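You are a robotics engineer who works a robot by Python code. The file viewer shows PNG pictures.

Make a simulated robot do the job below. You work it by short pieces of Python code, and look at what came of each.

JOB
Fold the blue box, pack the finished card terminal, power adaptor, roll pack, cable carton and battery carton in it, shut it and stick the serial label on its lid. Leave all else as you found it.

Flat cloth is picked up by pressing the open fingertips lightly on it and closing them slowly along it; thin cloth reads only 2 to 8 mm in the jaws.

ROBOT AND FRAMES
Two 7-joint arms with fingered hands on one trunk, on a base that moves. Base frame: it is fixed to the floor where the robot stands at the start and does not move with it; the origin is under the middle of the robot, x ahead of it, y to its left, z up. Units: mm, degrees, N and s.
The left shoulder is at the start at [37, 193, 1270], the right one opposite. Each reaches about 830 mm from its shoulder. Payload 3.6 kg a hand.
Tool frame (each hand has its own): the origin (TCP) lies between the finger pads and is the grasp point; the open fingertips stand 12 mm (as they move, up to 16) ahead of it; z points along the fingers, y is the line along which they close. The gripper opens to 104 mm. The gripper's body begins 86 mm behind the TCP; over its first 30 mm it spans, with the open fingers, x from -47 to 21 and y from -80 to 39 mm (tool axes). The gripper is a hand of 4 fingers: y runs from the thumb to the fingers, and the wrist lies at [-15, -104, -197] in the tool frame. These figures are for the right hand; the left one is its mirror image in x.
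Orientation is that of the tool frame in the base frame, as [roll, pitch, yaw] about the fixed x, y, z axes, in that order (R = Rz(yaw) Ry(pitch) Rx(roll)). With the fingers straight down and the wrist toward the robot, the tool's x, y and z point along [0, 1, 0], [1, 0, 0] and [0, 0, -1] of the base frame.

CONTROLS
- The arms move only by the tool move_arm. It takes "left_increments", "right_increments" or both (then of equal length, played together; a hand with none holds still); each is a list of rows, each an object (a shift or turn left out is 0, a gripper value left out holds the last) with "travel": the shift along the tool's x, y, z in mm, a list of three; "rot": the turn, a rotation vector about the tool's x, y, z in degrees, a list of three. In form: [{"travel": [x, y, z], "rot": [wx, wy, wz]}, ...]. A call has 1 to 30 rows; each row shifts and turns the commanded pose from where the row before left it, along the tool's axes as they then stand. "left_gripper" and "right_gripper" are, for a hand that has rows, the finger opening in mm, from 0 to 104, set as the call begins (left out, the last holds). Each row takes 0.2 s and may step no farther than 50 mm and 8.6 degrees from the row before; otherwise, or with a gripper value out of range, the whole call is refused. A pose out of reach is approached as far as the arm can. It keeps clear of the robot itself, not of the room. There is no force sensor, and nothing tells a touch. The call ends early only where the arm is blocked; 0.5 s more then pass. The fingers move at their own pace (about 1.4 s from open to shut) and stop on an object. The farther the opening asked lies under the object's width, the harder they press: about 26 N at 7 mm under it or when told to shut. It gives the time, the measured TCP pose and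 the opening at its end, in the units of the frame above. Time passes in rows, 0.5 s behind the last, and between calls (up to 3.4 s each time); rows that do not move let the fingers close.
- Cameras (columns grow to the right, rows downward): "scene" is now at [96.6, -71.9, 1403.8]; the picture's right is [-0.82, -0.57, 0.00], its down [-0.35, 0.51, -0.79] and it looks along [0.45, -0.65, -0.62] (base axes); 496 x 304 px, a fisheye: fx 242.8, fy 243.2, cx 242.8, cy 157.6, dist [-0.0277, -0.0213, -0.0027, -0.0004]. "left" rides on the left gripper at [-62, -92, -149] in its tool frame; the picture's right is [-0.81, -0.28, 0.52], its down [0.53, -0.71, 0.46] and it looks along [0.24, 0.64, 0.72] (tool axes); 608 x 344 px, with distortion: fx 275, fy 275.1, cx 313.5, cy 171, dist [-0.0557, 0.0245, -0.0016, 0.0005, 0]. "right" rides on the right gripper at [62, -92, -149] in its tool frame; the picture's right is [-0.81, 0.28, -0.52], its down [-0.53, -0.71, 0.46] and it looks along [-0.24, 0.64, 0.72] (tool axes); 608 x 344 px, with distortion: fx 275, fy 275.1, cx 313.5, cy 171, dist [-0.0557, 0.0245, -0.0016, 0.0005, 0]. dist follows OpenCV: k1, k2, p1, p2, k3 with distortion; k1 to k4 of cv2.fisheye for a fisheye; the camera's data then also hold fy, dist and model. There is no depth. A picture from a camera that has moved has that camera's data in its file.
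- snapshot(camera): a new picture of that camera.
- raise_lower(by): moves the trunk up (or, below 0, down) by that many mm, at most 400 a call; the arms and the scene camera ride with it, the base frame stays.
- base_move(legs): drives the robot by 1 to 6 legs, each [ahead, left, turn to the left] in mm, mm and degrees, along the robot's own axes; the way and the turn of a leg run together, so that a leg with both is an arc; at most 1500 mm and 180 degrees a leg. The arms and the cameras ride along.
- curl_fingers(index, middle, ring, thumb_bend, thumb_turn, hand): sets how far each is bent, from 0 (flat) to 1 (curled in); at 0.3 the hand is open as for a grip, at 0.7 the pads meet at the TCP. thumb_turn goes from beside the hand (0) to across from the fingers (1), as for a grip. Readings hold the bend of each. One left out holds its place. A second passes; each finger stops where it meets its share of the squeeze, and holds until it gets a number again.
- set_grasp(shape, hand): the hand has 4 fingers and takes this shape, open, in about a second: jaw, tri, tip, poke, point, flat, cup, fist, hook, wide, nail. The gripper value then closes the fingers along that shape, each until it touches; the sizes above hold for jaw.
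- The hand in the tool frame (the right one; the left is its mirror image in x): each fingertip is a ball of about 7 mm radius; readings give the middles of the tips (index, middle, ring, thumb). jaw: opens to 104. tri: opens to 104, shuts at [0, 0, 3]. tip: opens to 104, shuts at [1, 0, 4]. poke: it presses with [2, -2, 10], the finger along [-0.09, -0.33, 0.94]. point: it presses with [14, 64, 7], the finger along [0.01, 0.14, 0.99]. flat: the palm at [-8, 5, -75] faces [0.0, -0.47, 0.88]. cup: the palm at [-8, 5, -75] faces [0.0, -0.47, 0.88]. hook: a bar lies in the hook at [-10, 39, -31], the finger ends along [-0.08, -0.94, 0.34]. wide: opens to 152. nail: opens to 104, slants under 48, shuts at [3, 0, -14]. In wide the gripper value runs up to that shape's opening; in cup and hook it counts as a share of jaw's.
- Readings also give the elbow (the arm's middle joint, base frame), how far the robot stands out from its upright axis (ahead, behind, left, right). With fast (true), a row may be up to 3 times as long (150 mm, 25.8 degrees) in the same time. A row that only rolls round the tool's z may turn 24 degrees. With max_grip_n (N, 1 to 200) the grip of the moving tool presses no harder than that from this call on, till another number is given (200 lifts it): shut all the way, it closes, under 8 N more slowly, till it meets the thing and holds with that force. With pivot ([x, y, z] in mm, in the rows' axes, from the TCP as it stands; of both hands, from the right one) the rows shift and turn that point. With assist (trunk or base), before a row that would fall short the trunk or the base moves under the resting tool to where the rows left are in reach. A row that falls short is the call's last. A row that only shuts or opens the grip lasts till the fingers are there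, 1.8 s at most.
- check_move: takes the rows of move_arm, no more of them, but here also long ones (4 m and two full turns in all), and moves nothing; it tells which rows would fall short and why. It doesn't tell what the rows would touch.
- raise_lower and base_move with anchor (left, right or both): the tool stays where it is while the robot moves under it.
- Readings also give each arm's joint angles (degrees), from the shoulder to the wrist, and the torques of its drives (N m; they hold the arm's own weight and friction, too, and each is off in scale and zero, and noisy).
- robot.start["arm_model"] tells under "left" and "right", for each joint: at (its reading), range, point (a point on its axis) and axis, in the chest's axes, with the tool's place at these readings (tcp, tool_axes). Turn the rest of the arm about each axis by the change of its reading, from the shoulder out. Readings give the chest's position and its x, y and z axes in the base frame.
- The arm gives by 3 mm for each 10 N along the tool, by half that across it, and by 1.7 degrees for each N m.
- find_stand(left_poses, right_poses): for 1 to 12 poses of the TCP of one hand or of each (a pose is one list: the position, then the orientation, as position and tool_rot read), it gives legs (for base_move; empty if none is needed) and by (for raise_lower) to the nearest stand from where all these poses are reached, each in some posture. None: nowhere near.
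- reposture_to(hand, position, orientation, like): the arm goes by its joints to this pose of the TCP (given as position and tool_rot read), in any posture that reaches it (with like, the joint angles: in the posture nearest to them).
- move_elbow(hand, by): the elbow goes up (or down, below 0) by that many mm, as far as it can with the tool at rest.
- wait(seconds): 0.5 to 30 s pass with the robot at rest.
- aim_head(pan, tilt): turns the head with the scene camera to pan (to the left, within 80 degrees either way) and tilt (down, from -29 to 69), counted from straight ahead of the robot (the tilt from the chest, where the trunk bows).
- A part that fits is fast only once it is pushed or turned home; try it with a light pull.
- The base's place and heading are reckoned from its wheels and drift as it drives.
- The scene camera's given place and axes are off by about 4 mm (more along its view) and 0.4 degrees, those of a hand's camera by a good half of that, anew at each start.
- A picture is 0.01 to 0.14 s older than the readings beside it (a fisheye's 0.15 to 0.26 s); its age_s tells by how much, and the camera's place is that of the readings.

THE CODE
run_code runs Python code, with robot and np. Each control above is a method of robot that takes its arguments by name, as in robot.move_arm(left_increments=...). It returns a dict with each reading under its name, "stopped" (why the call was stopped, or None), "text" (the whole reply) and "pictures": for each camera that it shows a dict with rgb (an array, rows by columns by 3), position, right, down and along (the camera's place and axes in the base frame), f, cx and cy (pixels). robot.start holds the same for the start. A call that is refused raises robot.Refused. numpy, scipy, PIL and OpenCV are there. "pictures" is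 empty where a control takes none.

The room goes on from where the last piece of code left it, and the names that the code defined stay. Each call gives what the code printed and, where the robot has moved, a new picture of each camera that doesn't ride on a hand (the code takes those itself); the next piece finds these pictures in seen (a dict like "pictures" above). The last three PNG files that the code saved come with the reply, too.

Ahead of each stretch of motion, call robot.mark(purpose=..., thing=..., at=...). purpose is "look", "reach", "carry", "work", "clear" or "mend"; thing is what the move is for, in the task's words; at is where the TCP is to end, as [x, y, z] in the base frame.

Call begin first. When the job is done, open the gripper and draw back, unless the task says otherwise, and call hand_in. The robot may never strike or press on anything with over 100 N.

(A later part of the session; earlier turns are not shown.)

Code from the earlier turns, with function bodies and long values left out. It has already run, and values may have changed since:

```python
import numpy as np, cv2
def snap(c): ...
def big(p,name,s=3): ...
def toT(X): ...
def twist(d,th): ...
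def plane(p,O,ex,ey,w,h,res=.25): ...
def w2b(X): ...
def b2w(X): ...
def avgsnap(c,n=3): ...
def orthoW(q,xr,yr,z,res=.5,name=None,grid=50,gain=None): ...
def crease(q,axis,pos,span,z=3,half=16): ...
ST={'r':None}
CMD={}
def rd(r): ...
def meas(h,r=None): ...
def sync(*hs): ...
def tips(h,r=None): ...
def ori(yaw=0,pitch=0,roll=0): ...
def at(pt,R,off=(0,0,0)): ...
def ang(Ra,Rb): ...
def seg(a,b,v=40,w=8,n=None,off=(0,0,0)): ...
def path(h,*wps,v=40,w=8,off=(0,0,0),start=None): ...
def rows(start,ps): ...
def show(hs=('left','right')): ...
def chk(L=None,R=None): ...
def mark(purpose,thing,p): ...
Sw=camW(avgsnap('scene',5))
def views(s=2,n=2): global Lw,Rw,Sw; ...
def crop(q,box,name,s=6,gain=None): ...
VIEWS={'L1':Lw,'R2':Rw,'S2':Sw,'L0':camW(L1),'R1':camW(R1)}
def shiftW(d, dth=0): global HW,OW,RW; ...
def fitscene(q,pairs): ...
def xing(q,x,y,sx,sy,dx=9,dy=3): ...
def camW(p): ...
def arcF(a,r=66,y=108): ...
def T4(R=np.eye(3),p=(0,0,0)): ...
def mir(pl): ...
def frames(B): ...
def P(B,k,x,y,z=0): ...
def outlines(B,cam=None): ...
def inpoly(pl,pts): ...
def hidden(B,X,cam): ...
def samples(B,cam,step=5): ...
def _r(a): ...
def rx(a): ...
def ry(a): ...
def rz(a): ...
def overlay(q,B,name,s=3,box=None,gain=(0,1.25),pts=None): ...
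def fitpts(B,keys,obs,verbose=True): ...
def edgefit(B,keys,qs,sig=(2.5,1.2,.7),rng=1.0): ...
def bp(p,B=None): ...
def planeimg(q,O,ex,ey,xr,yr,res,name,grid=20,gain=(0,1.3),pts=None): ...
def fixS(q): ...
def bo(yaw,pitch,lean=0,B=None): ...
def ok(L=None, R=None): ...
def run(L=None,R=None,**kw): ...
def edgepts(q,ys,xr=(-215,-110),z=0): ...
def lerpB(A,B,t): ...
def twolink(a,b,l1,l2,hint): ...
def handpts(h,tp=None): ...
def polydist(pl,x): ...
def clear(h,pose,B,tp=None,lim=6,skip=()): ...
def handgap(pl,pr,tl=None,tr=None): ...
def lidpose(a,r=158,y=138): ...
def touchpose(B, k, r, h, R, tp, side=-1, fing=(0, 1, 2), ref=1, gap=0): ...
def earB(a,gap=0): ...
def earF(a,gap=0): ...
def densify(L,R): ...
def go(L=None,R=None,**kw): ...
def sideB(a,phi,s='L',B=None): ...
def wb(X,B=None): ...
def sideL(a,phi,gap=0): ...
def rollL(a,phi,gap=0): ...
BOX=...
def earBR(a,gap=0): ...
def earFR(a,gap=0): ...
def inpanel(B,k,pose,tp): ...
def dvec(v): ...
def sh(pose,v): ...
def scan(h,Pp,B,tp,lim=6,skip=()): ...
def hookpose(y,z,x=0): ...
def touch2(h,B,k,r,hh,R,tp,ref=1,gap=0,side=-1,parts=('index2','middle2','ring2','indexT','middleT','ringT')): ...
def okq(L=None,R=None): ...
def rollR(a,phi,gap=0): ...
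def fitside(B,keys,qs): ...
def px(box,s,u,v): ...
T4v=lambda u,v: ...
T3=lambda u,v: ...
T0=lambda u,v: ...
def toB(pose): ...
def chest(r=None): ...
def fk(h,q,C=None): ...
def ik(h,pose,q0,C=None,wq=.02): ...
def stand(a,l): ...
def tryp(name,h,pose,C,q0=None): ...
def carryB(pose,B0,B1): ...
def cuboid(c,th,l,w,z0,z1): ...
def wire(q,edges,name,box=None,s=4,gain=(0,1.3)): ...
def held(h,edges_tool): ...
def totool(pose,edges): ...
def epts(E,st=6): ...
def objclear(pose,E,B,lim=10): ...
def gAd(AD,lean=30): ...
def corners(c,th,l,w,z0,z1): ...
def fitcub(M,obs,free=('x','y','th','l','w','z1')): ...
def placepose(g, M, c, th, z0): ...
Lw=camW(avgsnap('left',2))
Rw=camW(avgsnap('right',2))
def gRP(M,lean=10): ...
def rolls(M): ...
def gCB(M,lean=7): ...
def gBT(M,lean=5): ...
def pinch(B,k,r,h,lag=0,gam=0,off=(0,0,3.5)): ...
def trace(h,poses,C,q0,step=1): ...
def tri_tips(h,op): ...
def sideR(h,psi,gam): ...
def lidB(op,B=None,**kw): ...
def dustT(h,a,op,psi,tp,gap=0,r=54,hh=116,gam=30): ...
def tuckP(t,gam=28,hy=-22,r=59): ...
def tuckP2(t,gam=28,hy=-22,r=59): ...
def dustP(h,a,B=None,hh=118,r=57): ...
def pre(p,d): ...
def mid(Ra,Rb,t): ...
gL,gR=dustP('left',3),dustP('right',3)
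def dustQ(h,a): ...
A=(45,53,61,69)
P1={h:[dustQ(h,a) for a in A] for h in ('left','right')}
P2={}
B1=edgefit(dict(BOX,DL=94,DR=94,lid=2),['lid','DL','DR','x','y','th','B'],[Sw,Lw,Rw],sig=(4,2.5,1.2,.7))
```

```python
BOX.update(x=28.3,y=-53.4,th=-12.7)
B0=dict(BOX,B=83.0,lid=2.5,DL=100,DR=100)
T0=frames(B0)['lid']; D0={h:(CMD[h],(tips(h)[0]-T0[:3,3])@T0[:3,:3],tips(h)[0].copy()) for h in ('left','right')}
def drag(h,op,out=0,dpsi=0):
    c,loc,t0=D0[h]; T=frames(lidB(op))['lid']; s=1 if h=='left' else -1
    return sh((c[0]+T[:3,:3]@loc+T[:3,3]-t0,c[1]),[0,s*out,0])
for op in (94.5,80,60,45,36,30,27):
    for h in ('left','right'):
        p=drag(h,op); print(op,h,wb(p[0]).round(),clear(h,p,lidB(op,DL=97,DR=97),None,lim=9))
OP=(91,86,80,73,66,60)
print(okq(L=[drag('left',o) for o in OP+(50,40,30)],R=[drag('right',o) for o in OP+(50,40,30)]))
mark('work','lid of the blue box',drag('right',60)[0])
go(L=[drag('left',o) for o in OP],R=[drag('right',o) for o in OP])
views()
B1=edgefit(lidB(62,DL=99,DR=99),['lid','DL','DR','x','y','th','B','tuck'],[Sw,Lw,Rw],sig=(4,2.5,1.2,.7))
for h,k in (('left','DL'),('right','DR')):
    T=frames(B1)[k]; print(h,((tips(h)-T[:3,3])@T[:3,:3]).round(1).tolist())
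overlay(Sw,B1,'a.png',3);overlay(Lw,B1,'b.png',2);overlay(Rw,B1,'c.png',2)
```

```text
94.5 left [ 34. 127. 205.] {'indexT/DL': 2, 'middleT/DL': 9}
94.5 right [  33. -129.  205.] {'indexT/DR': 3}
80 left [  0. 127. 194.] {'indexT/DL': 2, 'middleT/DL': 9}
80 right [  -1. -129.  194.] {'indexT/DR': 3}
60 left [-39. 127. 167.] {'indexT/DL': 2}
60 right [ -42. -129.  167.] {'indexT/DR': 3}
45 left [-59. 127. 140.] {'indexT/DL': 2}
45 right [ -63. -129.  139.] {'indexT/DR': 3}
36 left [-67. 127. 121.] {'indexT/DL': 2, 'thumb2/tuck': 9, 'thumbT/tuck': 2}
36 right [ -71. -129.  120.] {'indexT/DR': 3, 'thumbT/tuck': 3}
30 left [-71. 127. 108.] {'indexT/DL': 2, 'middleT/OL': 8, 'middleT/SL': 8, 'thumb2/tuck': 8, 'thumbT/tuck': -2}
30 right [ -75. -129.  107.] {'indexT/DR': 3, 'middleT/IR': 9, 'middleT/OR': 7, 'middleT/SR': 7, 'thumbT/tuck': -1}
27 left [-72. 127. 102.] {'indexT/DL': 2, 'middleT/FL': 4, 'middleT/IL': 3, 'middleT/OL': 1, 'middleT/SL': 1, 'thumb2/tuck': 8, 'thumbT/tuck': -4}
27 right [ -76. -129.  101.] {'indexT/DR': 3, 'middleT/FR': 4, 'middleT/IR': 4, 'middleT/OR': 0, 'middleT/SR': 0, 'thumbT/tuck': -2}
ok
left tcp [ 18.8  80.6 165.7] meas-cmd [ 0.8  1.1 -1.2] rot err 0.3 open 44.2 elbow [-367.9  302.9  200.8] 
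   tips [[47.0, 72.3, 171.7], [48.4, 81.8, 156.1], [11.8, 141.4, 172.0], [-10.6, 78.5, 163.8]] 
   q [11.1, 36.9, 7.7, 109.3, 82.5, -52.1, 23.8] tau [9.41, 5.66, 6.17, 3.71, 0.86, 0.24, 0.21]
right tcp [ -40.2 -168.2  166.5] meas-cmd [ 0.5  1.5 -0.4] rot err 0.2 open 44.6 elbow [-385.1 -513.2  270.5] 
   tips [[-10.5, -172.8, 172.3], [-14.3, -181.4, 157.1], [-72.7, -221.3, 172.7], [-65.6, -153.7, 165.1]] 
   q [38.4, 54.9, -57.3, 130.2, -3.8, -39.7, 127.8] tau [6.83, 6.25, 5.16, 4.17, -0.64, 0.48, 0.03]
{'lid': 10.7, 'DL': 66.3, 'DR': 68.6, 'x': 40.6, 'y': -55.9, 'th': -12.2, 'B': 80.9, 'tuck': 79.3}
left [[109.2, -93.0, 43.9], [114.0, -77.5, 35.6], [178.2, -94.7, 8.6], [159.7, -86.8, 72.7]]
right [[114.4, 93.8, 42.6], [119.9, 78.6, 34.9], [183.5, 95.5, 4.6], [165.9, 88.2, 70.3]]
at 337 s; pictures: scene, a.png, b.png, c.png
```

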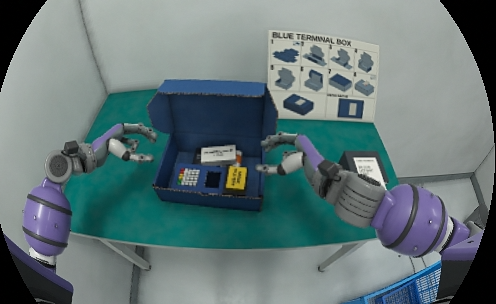

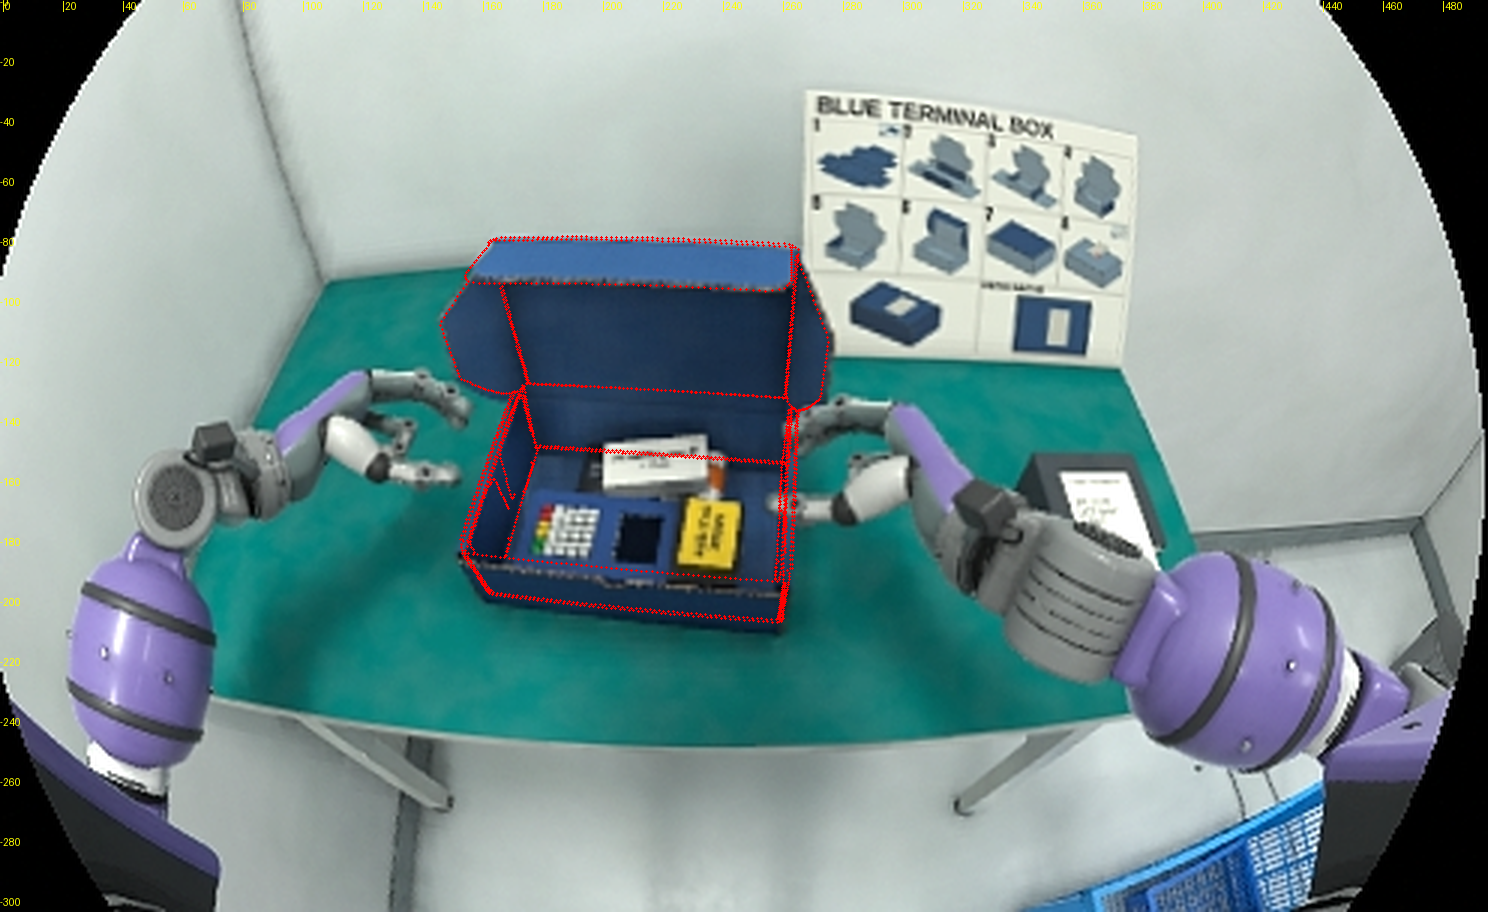

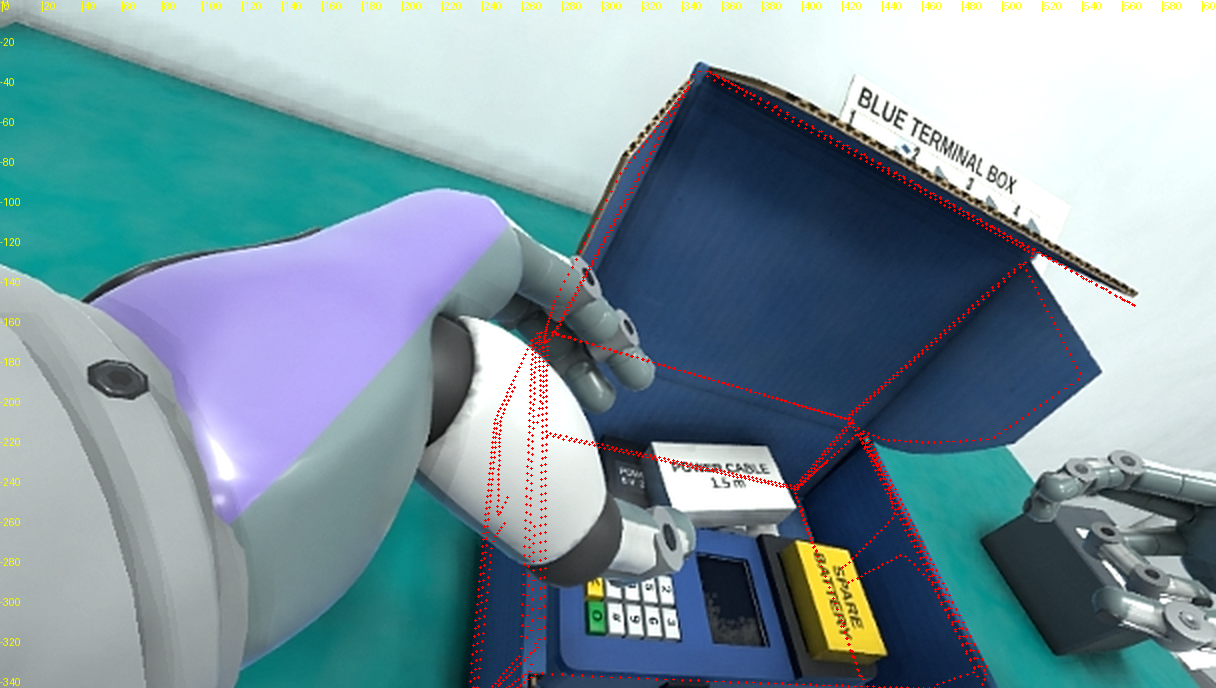

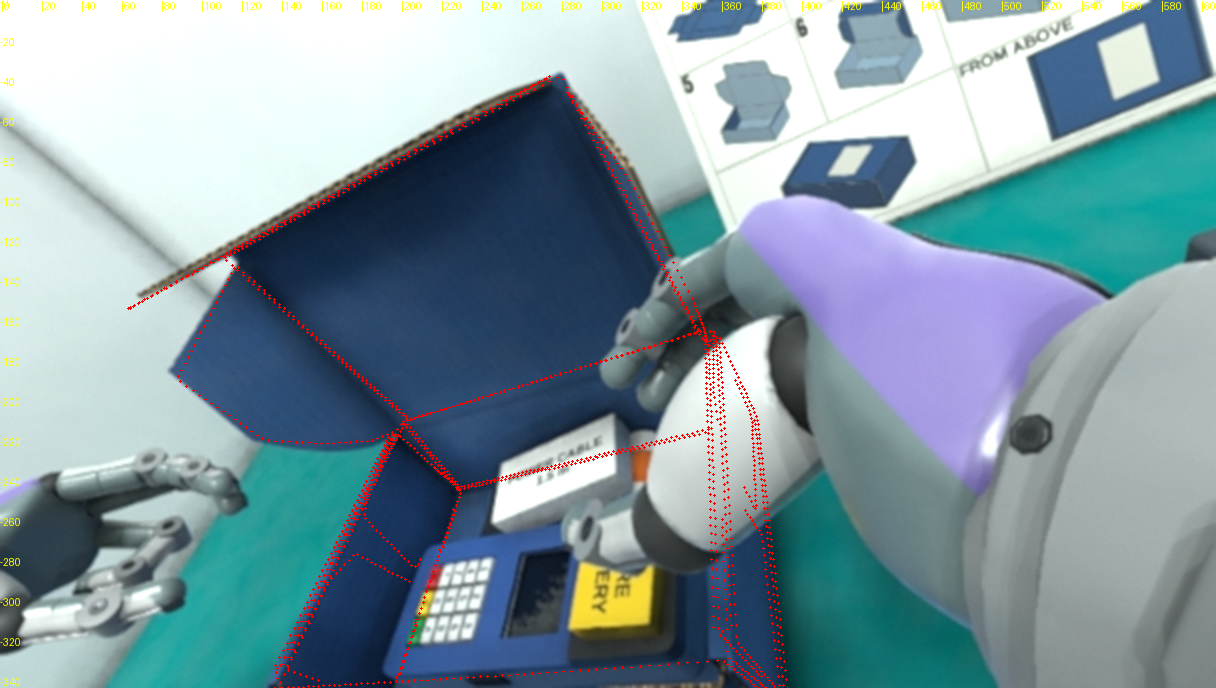

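```python
views(n=4)
B1=edgefit(dict(BOX,lid=4,DL=66,DR=67,tuck=84),['lid','DL','DR','x','y','th','B','tuck'],[Sw,Lw,Rw],sig=(2,1.2,.7))
VIEWS['R21']=Rw; VIEWS['L21']=Lw; VIEWS['S21']=Sw
overlay(Lw,None,'a.png',7,box=(380,150,560,280),gain=(0,2.2))
overlay(Rw,None,'b.png',7,box=(80,150,260,280),gain=(0,2.2))
overlay(Rw,B1,'c.png',7,box=(80,150,260,280),gain=(0,2.2))
```

```text
{'lid': 4.0, 'DL': 65.7, 'DR': 68.1, 'x': 29.6, 'y': -53.4, 'th': -12.7, 'B': 83.0, 'tuck': 84.0}
at 337 s; pictures: a.png, b.png, c.png
```

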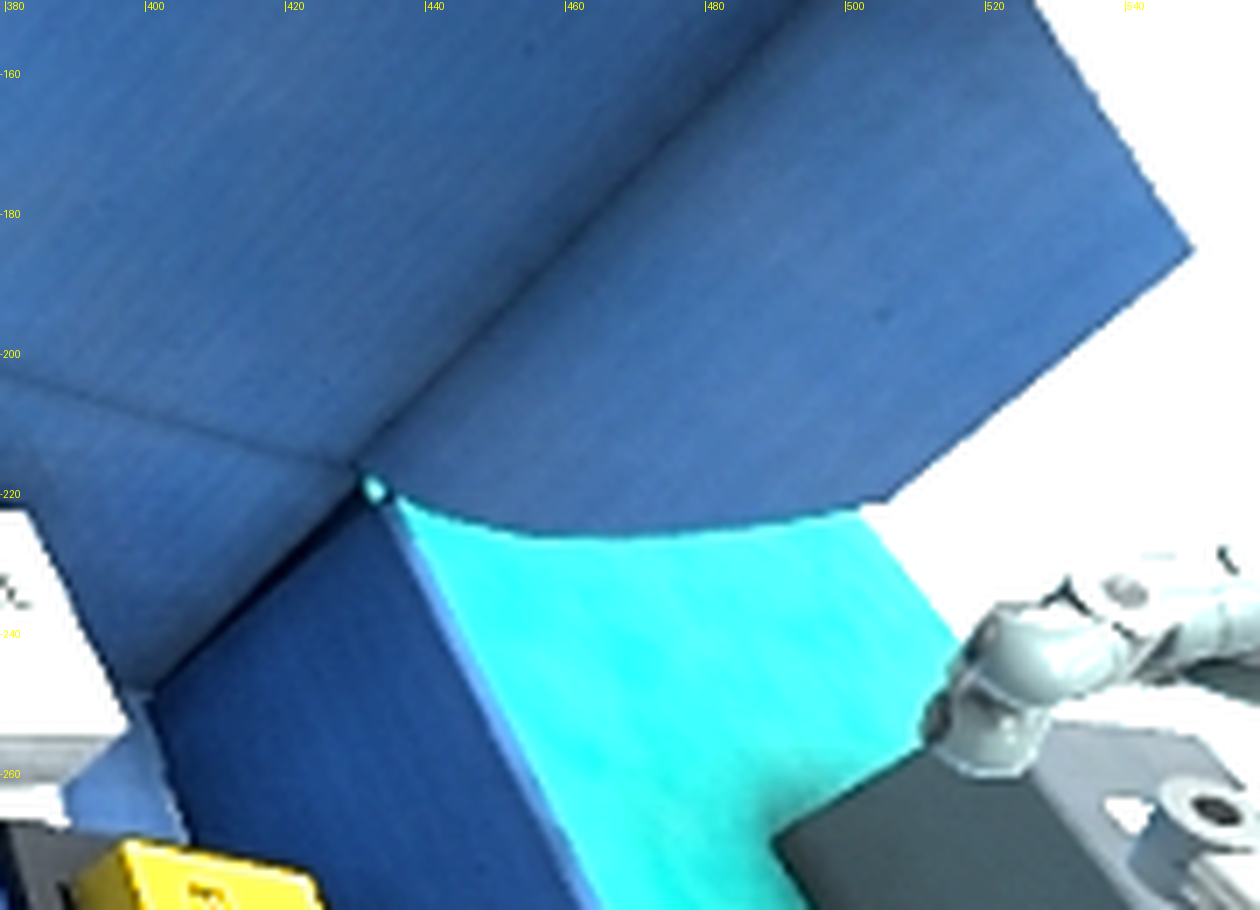

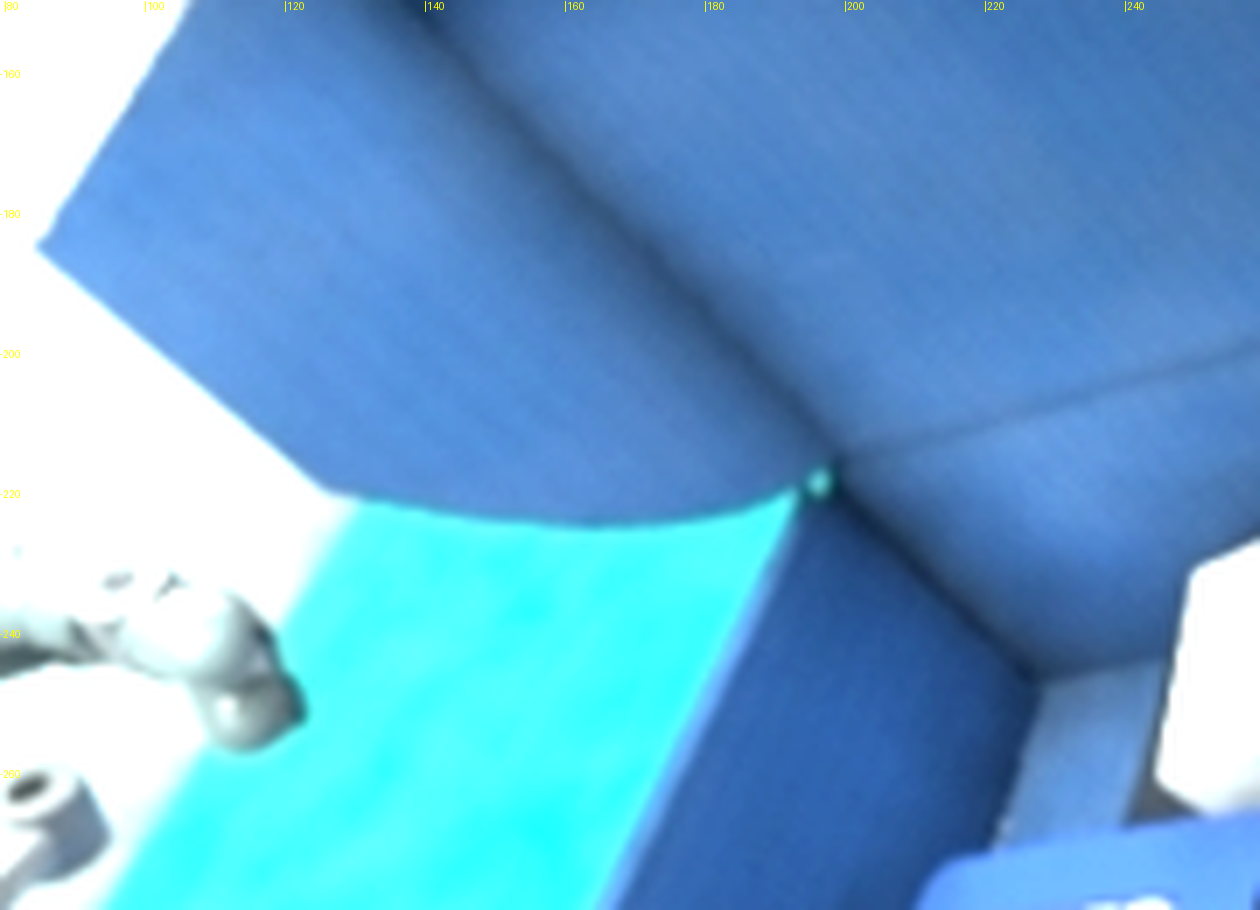

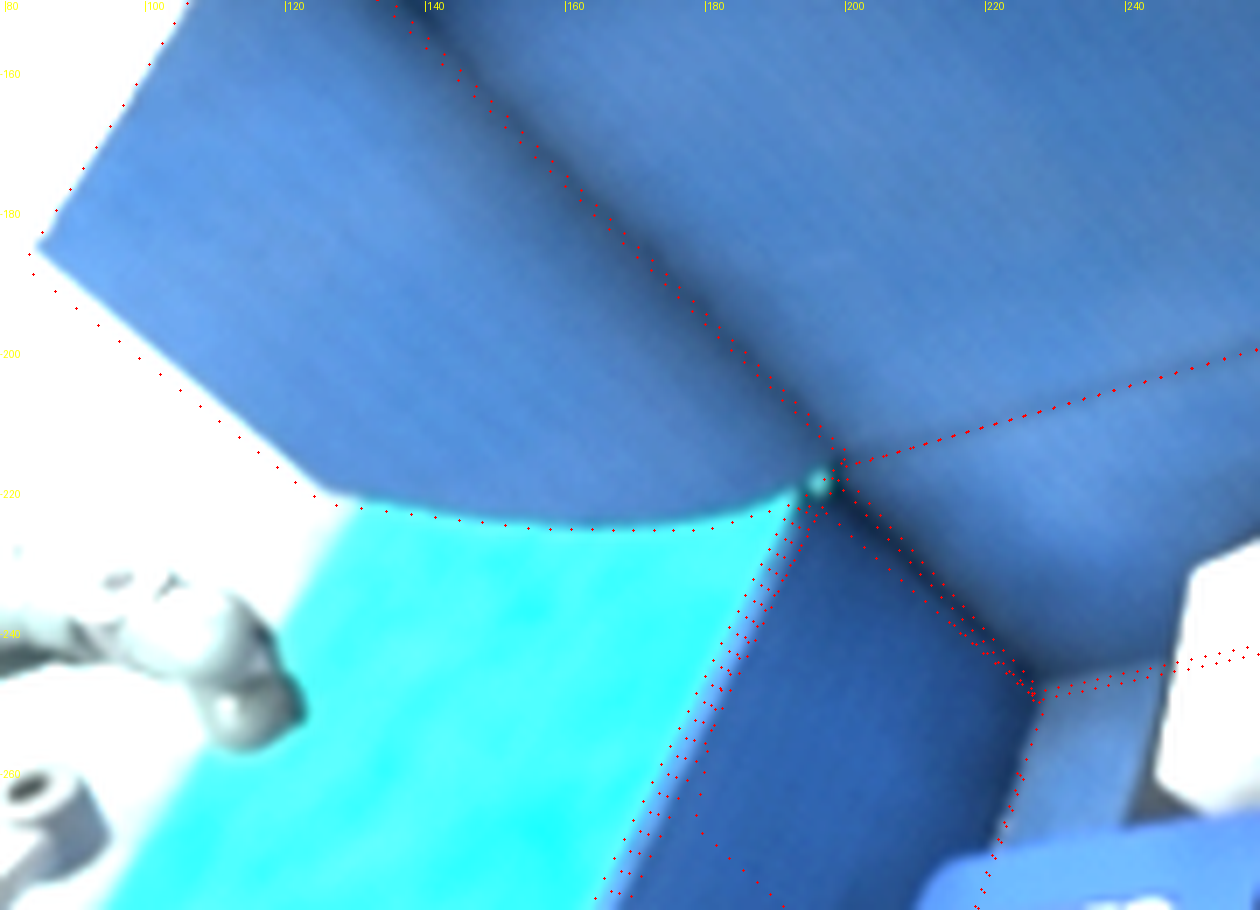

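```python
BOX.update(x=28.8,y=-53.5,th=-12.7,lid=4,DL=66,DR=68,tuck=84.3)
def capR(h,op,psi,gam,rho=0): return rz(BOX['th'])@ry(op-90+rho)@rz(-BOX['th'])@sideR(h,psi,gam)
def capP(h,op,psi=-20,gam=30,o=44,yt=127.5,hh=116,rho=0,gap=0):
    s=1 if h=='left' else -1; R=capR(h,op,psi,gam,rho); T=frames(lidB(op))['lid']; tp=np.array(tri_tips(h,o))@R.T@T[:3,:3]
    p=np.array([hh-tp[3,0],s*yt-tp[3,1],-8.5-gap-max(tp[0,2],tp[1,2])])
    return (T[:3,:3]@p+T[:3,3],R)
C=chest()
for gam in (30,15):
  print('gam',gam)
  for h in ('left','right'):
    p=capP(h,93,gam=gam); T=frames(lidB(93))['lid']; print(h,((p[0]+np.array(tri_tips(h,44))@p[1].T-T[:3,3])@T[:3,:3]).round().tolist())
    S=[capP(h,op,gam=gam) for op in (93,80,65,50,40,32)]
    trace(h,path(h,*S),C,ST['r'][h+'_joint angles'],step=3)
    for op,p in zip((93,80,65,50,40,32),S): print('    ',op,clear(h,p,lidB(op,DL=97,DR=97),tri_tips(h,44),lim=8))
```

```text
gam 30
left [[123.0, 102.0, -9.0], [107.0, 110.0, -11.0], [125.0, 181.0, 1.0], [116.0, 128.0, 45.0]]
  0 [-14, 126, 174] e0.0 [22, 37, 3, 100, 88, -59, 18] elb [-320, 300, 206] wr [-38, 262, 260] sw 429
  3 [61, 121, 194] e0.0 [56, 31, -10, 62, 93, -81, -2] elb [-184, 246, 257] wr [104, 257, 281] sw 545
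  6 [57, 120, 196] e0.0 [56, 29, -7, 60, 96, -83, -17] elb [-182, 239, 254] wr [106, 260, 273] sw 550
  9 [13, 120, 173] e0.0 [38, 27, 5, 75, 102, -78, -38] elb [-250, 245, 203] wr [37, 276, 225] sw 512
  12 [-12, 120, 146] e0.0 [30, 23, 12, 75, 108, -80, -61] elb [-284, 230, 179] wr [0, 284, 173] sw 511
  13 [-20, 120, 132] e0.0 [29, 21, 14, 72, 110, -83, -72] elb [-291, 221, 173] wr [-10, 286, 145] sw 519
     93 {'index2/lid': 7, 'indexT/lid': 0, 'middleT/lid': 3, 'thumbT/DL': 1}
     80 {'index2/lid': 7, 'indexT/lid': 0, 'middleT/lid': 3, 'thumbT/DL': 1}
     65 {'index2/lid': 7, 'indexT/lid': 0, 'middleT/lid': 3, 'thumbT/DL': 1}
     50 {'index2/lid': 7, 'indexT/lid': 0, 'middleT/lid': 3, 'thumbT/DL': 1}
     40 {'index2/lid': 7, 'indexT/lid': 0, 'middleT/lid': 3, 'thumbT/DL': 1}
     32 {'index2/lid': 7, 'indexT/lid': 0, 'middleT/lid': 3, 'thumbT/DL': 1}
right [[123.0, -102.0, -8.0], [107.0, -110.0, -11.0], [125.0, -181.0, 1.0], [116.0, -128.0, 45.0]]
  0 [-17, -127, 174] e0.0 [49, 57, -63, 123, 9, -29, 121] elb [-361, -525, 296] wr [-170, -310, 260] sw 336
  3 [61, -122, 194] e0.0 [106, 47, -121, 94, 31, 11, 124] elb [-242, -504, 432] wr [-37, -366, 281] sw 452
  6 [57, -120, 196] e0.0 [100, 49, -113, 93, 25, 15, 114] elb [-250, -508, 412] wr [-36, -370, 274] sw 456
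  9 [13, -120, 173] e0.0 [62, 55, -74, 104, 17, 7, 82] elb [-325, -521, 312] wr [-105, -355, 225] sw 416
  12 [-12, -120, 146] e0.0 [39, 50, -54, 103, 10, 15, 61] elb [-375, -498, 252] wr [-142, -346, 173] sw 418
  13 [-20, -120, 132] e0.0 [32, 46, -50, 101, 7, 21, 53] elb [-390, -484, 232] wr [-152, -344, 146] sw 429
     93 {'index2/lid': 7, 'indexT/lid': 0, 'middleT/lid': 3, 'thumbT/DR': 1}
     80 {'index2/lid': 7, 'indexT/lid': 0, 'middleT/lid': 3, 'thumbT/DR': 1}
     65 {'index2/lid': 7, 'indexT/lid': 0, 'middleT/lid': 3, 'thumbT/DR': 1}
     50 {'index2/lid': 7, 'indexT/lid': 0, 'middleT/lid': 3, 'thumbT/DR': 1}
     40 {'index2/lid': 7, 'indexT/lid': 0, 'middleT/lid': 3, 'thumbT/DR': 1}
     32 {'index2/lid': 7, 'indexT/lid': 0, 'middleT/lid': 3, 'thumbT/DR': 1}
gam 15
left [[124.0, 104.0, -9.0], [107.0, 108.0, -10.0], [108.0, 181.0, 2.0], [116.0, 128.0, 45.0]]
  0 [-15, 126, 174] e0.0 [22, 36, 4, 99, 90, -60, 17] elb [-321, 295, 202] wr [-37, 266, 252] sw 435
  3 [61, 122, 193] e0.0 [57, 28, -7, 52, 99, -84, -4] elb [-178, 233, 255] wr [109, 270, 243] sw 566
  6 [57, 120, 195] e0.0 [62, 25, -4, 39, 101, -92, -23] elb [-158, 217, 270] wr [122, 272, 225] sw 585
  9 [13, 120, 172] e0.0 [47, 24, 5, 54, 107, -91, -41] elb [-210, 225, 220] wr [71, 284, 186] sw 561
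  12 [-12, 120, 145] e0.0 [42, 22, 9, 54, 111, -95, -62] elb [-230, 219, 203] wr [44, 290, 145] sw 562
  13 [-20, 120, 131] e0.0 [42, 21, 10, 50, 112, -98, -73] elb [-231, 216, 201] wr [37, 292, 123] sw 569
     93 {'index2/lid': 7, 'indexT/lid': 0, 'middle2/lid': 8, 'middleT/lid': 2, 'thumbT/DL': 2}
     80 {'index2/lid': 7, 'indexT/lid': 0, 'middle2/lid': 8, 'middleT/lid': 2, 'thumbT/DL': 2}
     65 {'index2/lid': 7, 'indexT/lid': 0, 'middle2/lid': 8, 'middleT/lid': 2, 'thumbT/DL': 2}
     50 {'index2/lid': 7, 'indexT/lid': 0, 'middle2/lid': 8, 'middleT/lid': 2, 'thumbT/DL': 2}
     40 {'index2/lid': 7, 'indexT/lid': 0, 'middle2/lid': 8, 'middleT/lid': 2, 'thumbT/DL': 2}
     32 {'index2/lid': 7, 'indexT/lid': 0, 'middle2/lid': 8, 'middleT/lid': 2, 'thumbT/DL': 2}
right [[124.0, -104.0, -9.0], [107.0, -108.0, -10.0], [108.0, -181.0, 2.0], [116.0, -128.0, 45.0]]
  0 [-17, -127, 174] e0.0 [47, 57, -62, 122, 7, -26, 125] elb [-366, -524, 292] wr [-171, -314, 252] sw 341
  3 [60, -122, 193] e0.0 [88, 50, -102, 89, 16, 19, 137] elb [-262, -509, 373] wr [-38, -380, 243] sw 470
  6 [57, -120, 195] e0.0 [82, 47, -95, 83, 14, 29, 125] elb [-261, -500, 352] wr [-27, -388, 225] sw 489
  9 [13, -120, 172] e0.0 [63, 50, -78, 90, 14, 29, 94] elb [-309, -506, 302] wr [-78, -376, 186] sw 465
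  12 [-12, -120, 145] e0.0 [51, 48, -69, 89, 12, 35, 72] elb [-335, -496, 268] wr [-105, -370, 145] sw 468
  13 [-20, -120, 131] e0.0 [47, 46, -66, 87, 11, 40, 64] elb [-341, -487, 254] wr [-112, -369, 123] sw 477
     93 {'index2/lid': 7, 'indexT/lid': 0, 'middle2/lid': 8, 'middleT/lid': 2, 'thumbT/DR': 2}
     80 {'index2/lid': 7, 'indexT/lid': 0, 'middle2/lid': 8, 'middleT/lid': 2, 'thumbT/DR': 2}
     65 {'index2/lid': 7, 'indexT/lid': 0, 'middle2/lid': 8, 'middleT/lid': 2, 'thumbT/DR': 2}
     50 {'index2/lid': 7, 'indexT/lid': 0, 'middle2/lid': 8, 'middleT/lid': 2, 'thumbT/DR': 2}
     40 {'index2/lid': 7, 'indexT/lid': 0, 'middle2/lid': 8, 'middleT/lid': 2, 'thumbT/DR': 2}
     32 {'index2/lid': 7, 'indexT/lid': 0, 'middle2/lid': 8, 'middleT/lid': 2, 'thumbT/DR': 2}
at 337 s; pictures: none, as the robot has not moved
```

```python
PA={}
for h in ('left','right'):
    s=1 if h=='left' else -1
    e=capP(h,93,gap=1.5); a=capP(h,93,yt=172,gap=3); b=capP(h,93,yt=154,gap=3)
    v1=(bp([-22,s*165,182]),mid(CMD[h][1],a[1],.3)); v2=(bp([25,s*177,196]),mid(CMD[h][1],a[1],.7))
    PA[h]=seg(CMD[h],v1,n=2)+seg(v1,v2,n=2)+seg(v2,a,n=2)+seg(a,b,n=2)+seg(b,e,n=4)
    scan(h,PA[h][:8],BOX,tri_tips(h,44),lim=8)
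OP=(88,82,76,70,64,58,52,46,40,34)
print(okq(L=PA['left']+[capP('left',o) for o in OP],R=PA['right']+[capP('right',o) for o in OP]))
```

```text
left 2 [  1. 171. 189.] {'indexT/DL': 2}
left 7 [ 90. 146. 200.] {'indexT/DL': 4, 'indexT/lid': 4, 'thumbT/DL': 3}
right 2 [   1. -171.  189.] {'indexT/DR': 4}
right 7 [  90. -146.  200.] {'indexT/DR': 4, 'indexT/lid': 4, 'thumbT/DR': 5}
left hand would fall short: row 6 (row 6: the arm is stretched; short by 7.0 mm and 1.0 degrees; another posture of the arm reaches the last pose; wit
at 337 s; pictures: scene
```

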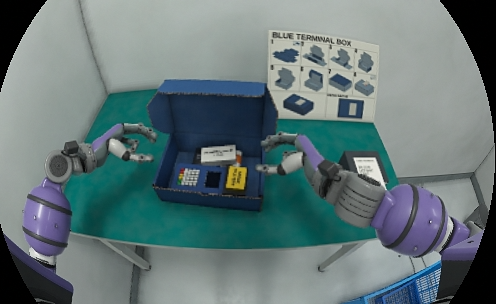

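```python
GAM=34
for h in ('left','right'):
    s=1 if h=='left' else -1
    e=capP(h,93,gap=1.5,gam=GAM); a=capP(h,93,yt=168,gap=3,psi=-6,gam=GAM); b=capP(h,93,yt=153,gap=3,psi=-12,gam=GAM)
    v1=(bp([-28,s*168,182]),mid(CMD[h][1],a[1],.2)); v2=(bp([25,s*180,196]),mid(CMD[h][1],a[1],.5))
    PA[h]=seg(CMD[h],v1,n=2)+seg(v1,v2,n=2)+seg(v2,a,n=2)+seg(a,b,n=2)+seg(b,e,n=4)
    scan(h,PA[h][:8],BOX,tri_tips(h,44),lim=8)
trace('left',PA['left'],C,ST['r']['left_joint angles'])
print(okq(L=PA['left']+[capP('left',o,gam=GAM) for o in OP],R=PA['right']+[capP('right',o,gam=GAM) for o in OP]))
```

```text
left 6 [ 87. 158. 201.] {'thumbT/DL': 7}
left 7 [ 87. 149. 201.] {'indexT/DL': 8, 'indexT/lid': 8, 'thumbT/DL': 1}
right 7 [  87. -149.  201.] {'indexT/DR': 8, 'indexT/lid': 8, 'thumbT/DR': 3}
  0 [-34, 148, 174] e0.0 [14, 39, 9, 105, 87, -56, 21] elb [-350, 313, 209] wr [-68, 280, 262] sw 411
  1 [-28, 168, 182] e0.0 [18, 41, 9, 101, 91, -60, 17] elb [-335, 319, 217] wr [-51, 301, 271] sw 429
  2 [-1, 174, 189] e0.0 [27, 41, 4, 93, 92, -64, 15] elb [-299, 313, 225] wr [-15, 304, 281] sw 456
  3 [25, 180, 196] e0.0 [36, 40, 0, 84, 92, -68, 12] elb [-263, 304, 235] wr [22, 307, 290] sw 485
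  4 [56, 174, 198] e0.0 [48, 37, -5, 73, 91, -73, 6] elb [-219, 283, 250] wr [66, 297, 297] sw 518
  5 [86, 167, 201] e0.0 [59, 33, -10, 58, 90, -78, 0] elb [-176, 258, 275] wr [111, 286, 303] sw 553
  6 [87, 158, 201] e0.0 [62, 32, -11, 55, 90, -80, -3] elb [-167, 250, 280] wr [120, 279, 302] sw 560
  7 [87, 149, 201] e0.0 [64, 31, -12, 51, 90, -82, -6] elb [-159, 242, 286] wr [129, 272, 302] sw 566
  8 [88, 142, 201] e0.0 [65, 30, -13, 49, 90, -83, -7] elb [-153, 237, 290] wr [134, 265, 301] sw 569
  9 [88, 134, 201] e0.0 [67, 29, -14, 47, 90, -85, -9] elb [-148, 231, 294] wr [140, 258, 301] sw 573
  10 [88, 127, 201] e0.0 [68, 28, -15, 45, 90, -86, -10] elb [-143, 224, 298] wr [145, 251, 301] sw 577
  11 [88, 120, 201] e0.0 [70, 27, -15, 43, 90, -87, -12] elb [-137, 218, 303] wr [151, 244, 300] sw 580
ok
at 337 s; pictures: scene
```

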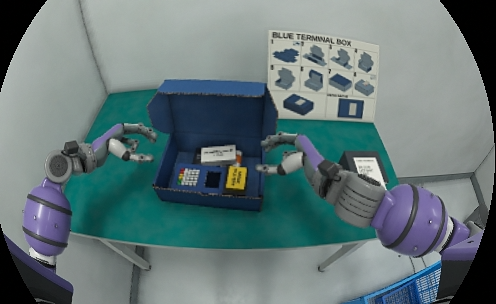

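```python
PSI=-17
for h in ('left','right'):
    e=capP(h,93,gap=1.5,gam=GAM,psi=PSI); PA[h]=PA[h][:8]+seg(PA[h][7],e,n=4)
mark('mend','dust flaps and lid of the blue box',PA['right'][-1][0])
go(L=PA['left'],R=PA['right'])
views()
B1=edgefit(lidB(93,DL=96,DR=96),['lid','DL','DR','x','y','th','B','tuck'],[Sw,Lw,Rw],sig=(3,2,1.2,.7))
for h in ('left','right'):
    T=frames(B1)['lid']; print(h,((tips(h)-T[:3,3])@T[:3,:3]).round(1).tolist())
overlay(Sw,B1,'a.png',3);overlay(Lw,B1,'b.png',2);overlay(Rw,B1,'c.png',2)
```

```text
left tcp [141.7  44.5 200. ] meas-cmd [ 1.2 -1.1 -0.7] rot err 0.2 open 44.7 elbow [-149.6  227.5  289.8] 
   tips [[162.4, 23.1, 204.0], [168.0, 31.8, 189.0], [165.5, 100.3, 210.3], [113.6, 58.6, 199.0]] 
   q [66.3, 28.5, -15.8, 49.1, 91.4, -83.7, -8.0] tau [21.46, 2.33, 5.59, 3.83, 1.36, -0.01, 0.26]
right tcp [  87.  -188.1  201.2] meas-cmd [-0.3  2.8  0.5] rot err 0.4 open 45.1 elbow [-251.6 -497.3  357.6] 
   tips [[115.3, -177.2, 205.1], [115.6, -187.4, 190.4], [85.3, -249.9, 210.9], [56.3, -188.9, 199.9]] 
   q [82.8, 46.0, -81.2, 85.1, 120.1, -27.4, 18.0] tau [14.15, 1.36, 7.83, 1.36, 0.32, 0.52, 0.04]
{'lid': 3.6, 'DL': 95.0, 'DR': 97.8, 'x': 30.8, 'y': -53.5, 'th': -12.7, 'B': 83.1, 'tuck': 80.9}
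left [[122.3, 103.6, -8.2], [107.5, 113.4, -12.7], [127.7, 179.7, 6.0], [114.1, 127.6, 46.7]]
right [[123.3, -102.1, -6.3], [108.8, -112.0, -9.7], [128.3, -179.6, 7.3], [115.0, -126.5, 48.2]]
at 341 s; pictures: scene, a.png, b.png, c.png
```

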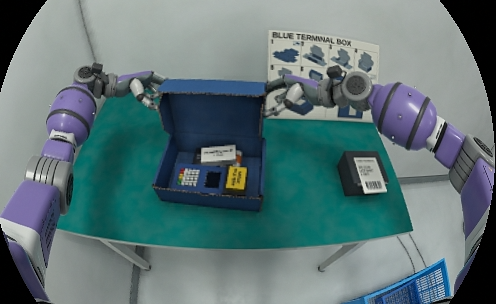

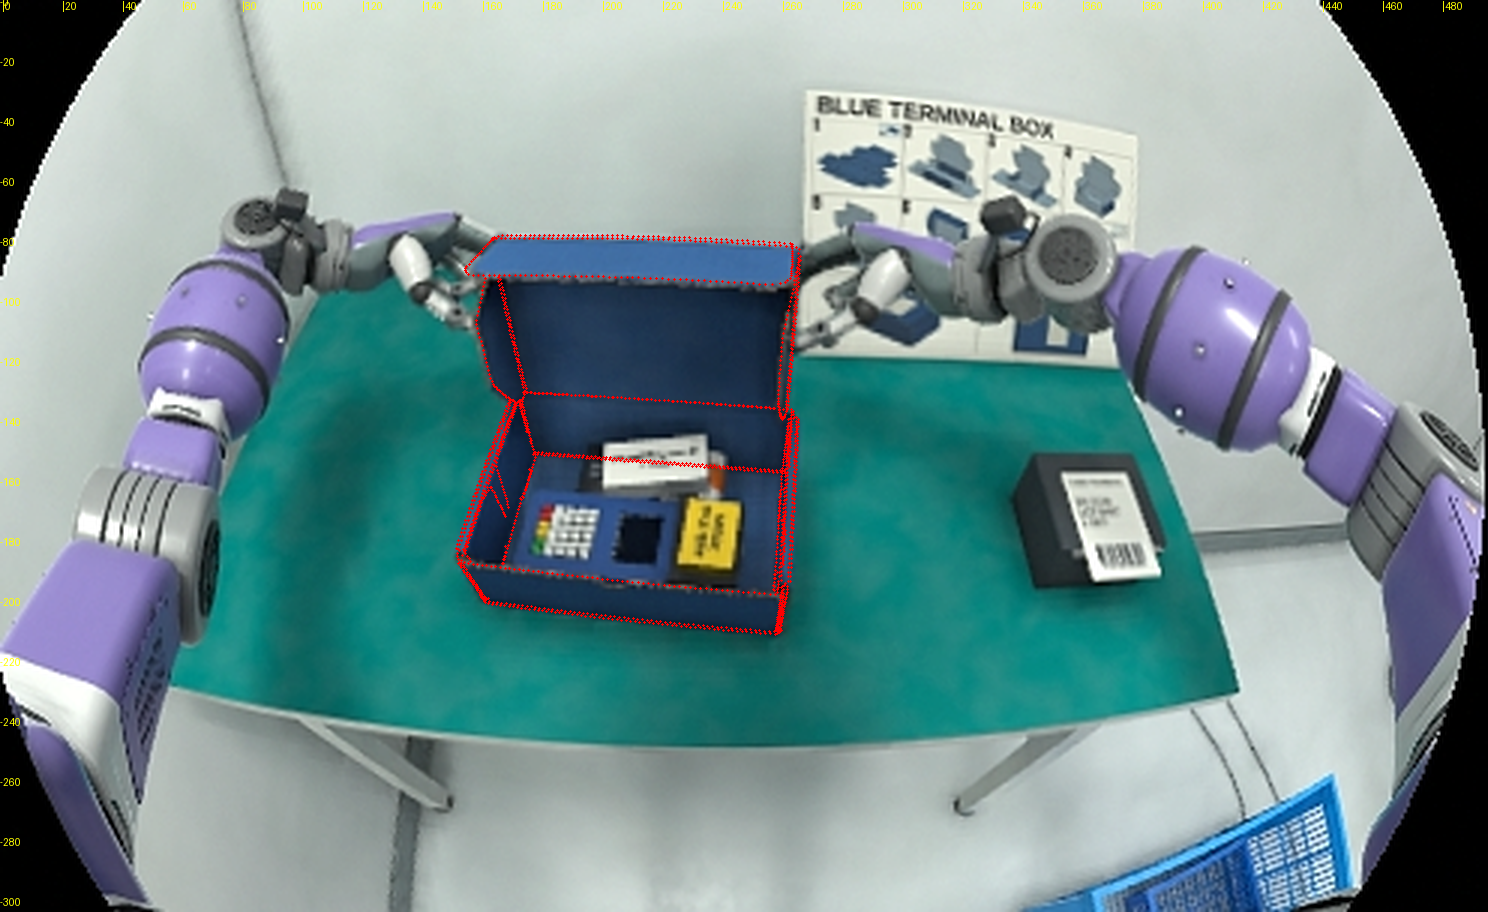

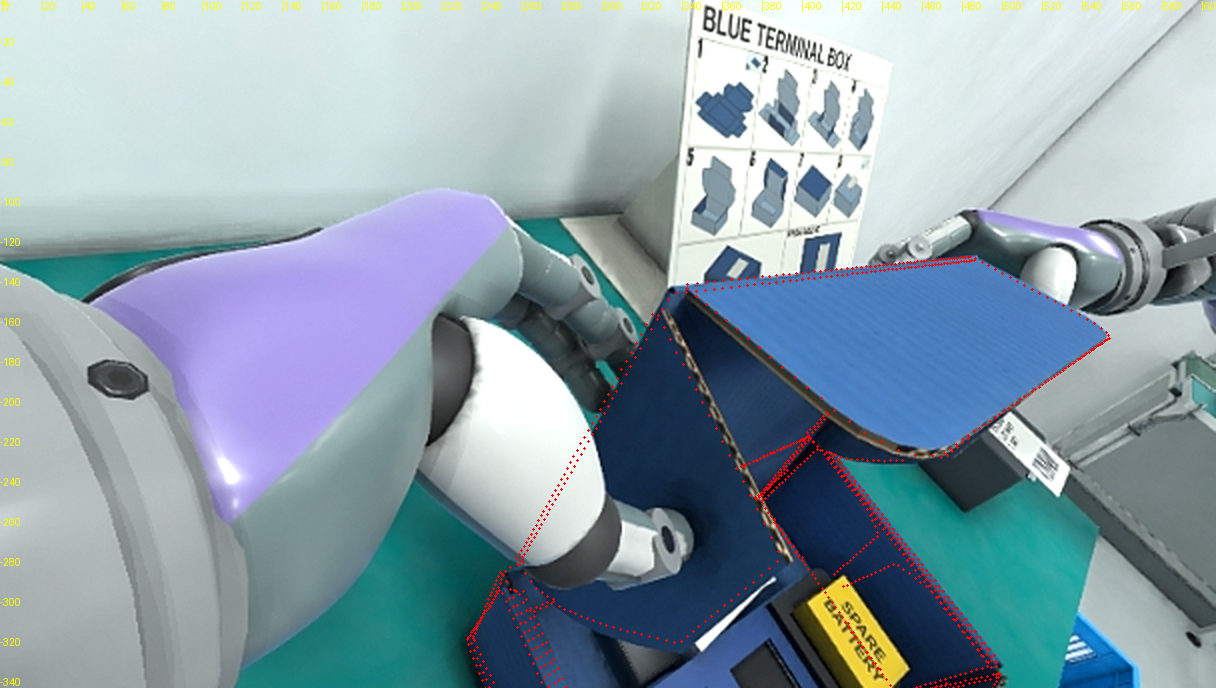

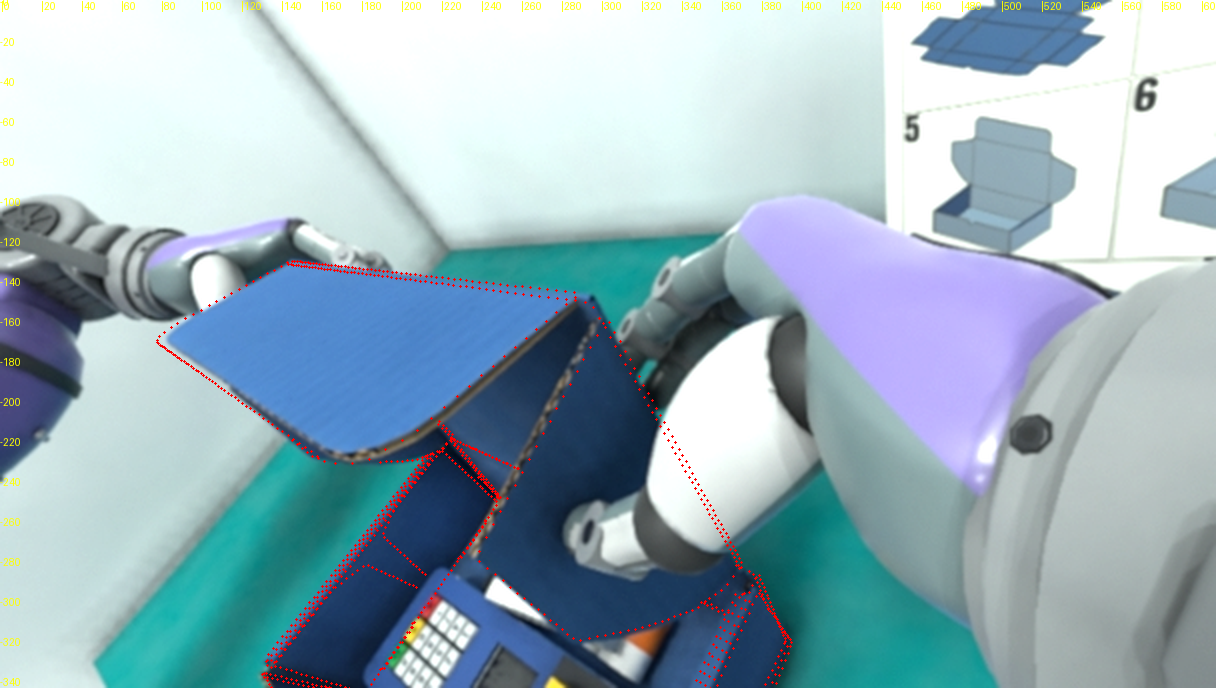

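```python
BOX.update(x=29.5)
cp=lambda h,o,**k: capP(h,o,gam=GAM,psi=PSI,**k)
OP=(89,84,79,74,69,64)
mark('work','lid of the blue box',cp('right',64)[0])
go(L=[cp('left',o,yt=127) for o in OP],R=[cp('right',o) for o in OP])
views()
B1=edgefit(lidB(66,DL=96,DR=96,tuck=82),['lid','DL','DR','x','y','th','B','tuck','ry'],[Sw,Lw,Rw],sig=(3,2,1.2,.7))
for h in ('left','right'):
    T=frames(B1)['lid']; print(h,((tips(h)-T[:3,3])@T[:3,:3]).round(1).tolist())
overlay(Sw,B1,'a.png',3);overlay(Lw,B1,'b.png',2);overlay(Rw,B1,'c.png',2)
```

```text
left tcp [ 79.   59.9 179.9] meas-cmd [ 0.3  0.8 -1.5] rot err 0.3 open 45.1 elbow [-252.4  259.5  210.9] 
   tips [[96.1, 39.1, 195.9], [107.1, 47.0, 184.1], [96.4, 117.3, 194.0], [54.9, 71.3, 165.1]] 
   q [37.8, 30.9, 0.6, 79.2, 100.4, -71.8, -28.5] tau [15.29, 4.16, 4.97, 3.87, 1.17, -0.26, 0.24]
right tcp [  27.4 -175.6  182. ] meas-cmd [1.9 1.2 0.6] rot err 0.1 open 45.4 elbow [-296.2 -528.1  357.2] 
   tips [[51.3, -164.0, 197.8], [57.8, -175.5, 186.1], [19.3, -236.1, 196.1], [1.6, -176.4, 167.0]] 
   q [79.7, 56.0, -93.8, 107.0, 103.0, 7.8, 9.0] tau [11.04, 2.1, 6.62, 2.31, -0.19, 0.73, 0.04]
{'lid': 26.0, 'DL': 97.2, 'DR': 99.1, 'x': 30.2, 'y': -53.0, 'th': -13.1, 'B': 87.3, 'tuck': 79.3, 'ry': -0.3}
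left [[121.8, 104.6, -2.2], [107.4, 114.9, -5.7], [127.0, 180.9, 14.5], [112.5, 126.6, 53.6]]
right [[122.5, -103.3, -5.1], [108.3, -113.0, -8.6], [127.0, -180.8, 9.1], [112.6, -126.6, 49.0]]
at 342 s; pictures: scene, a.png, b.png, c.png
```

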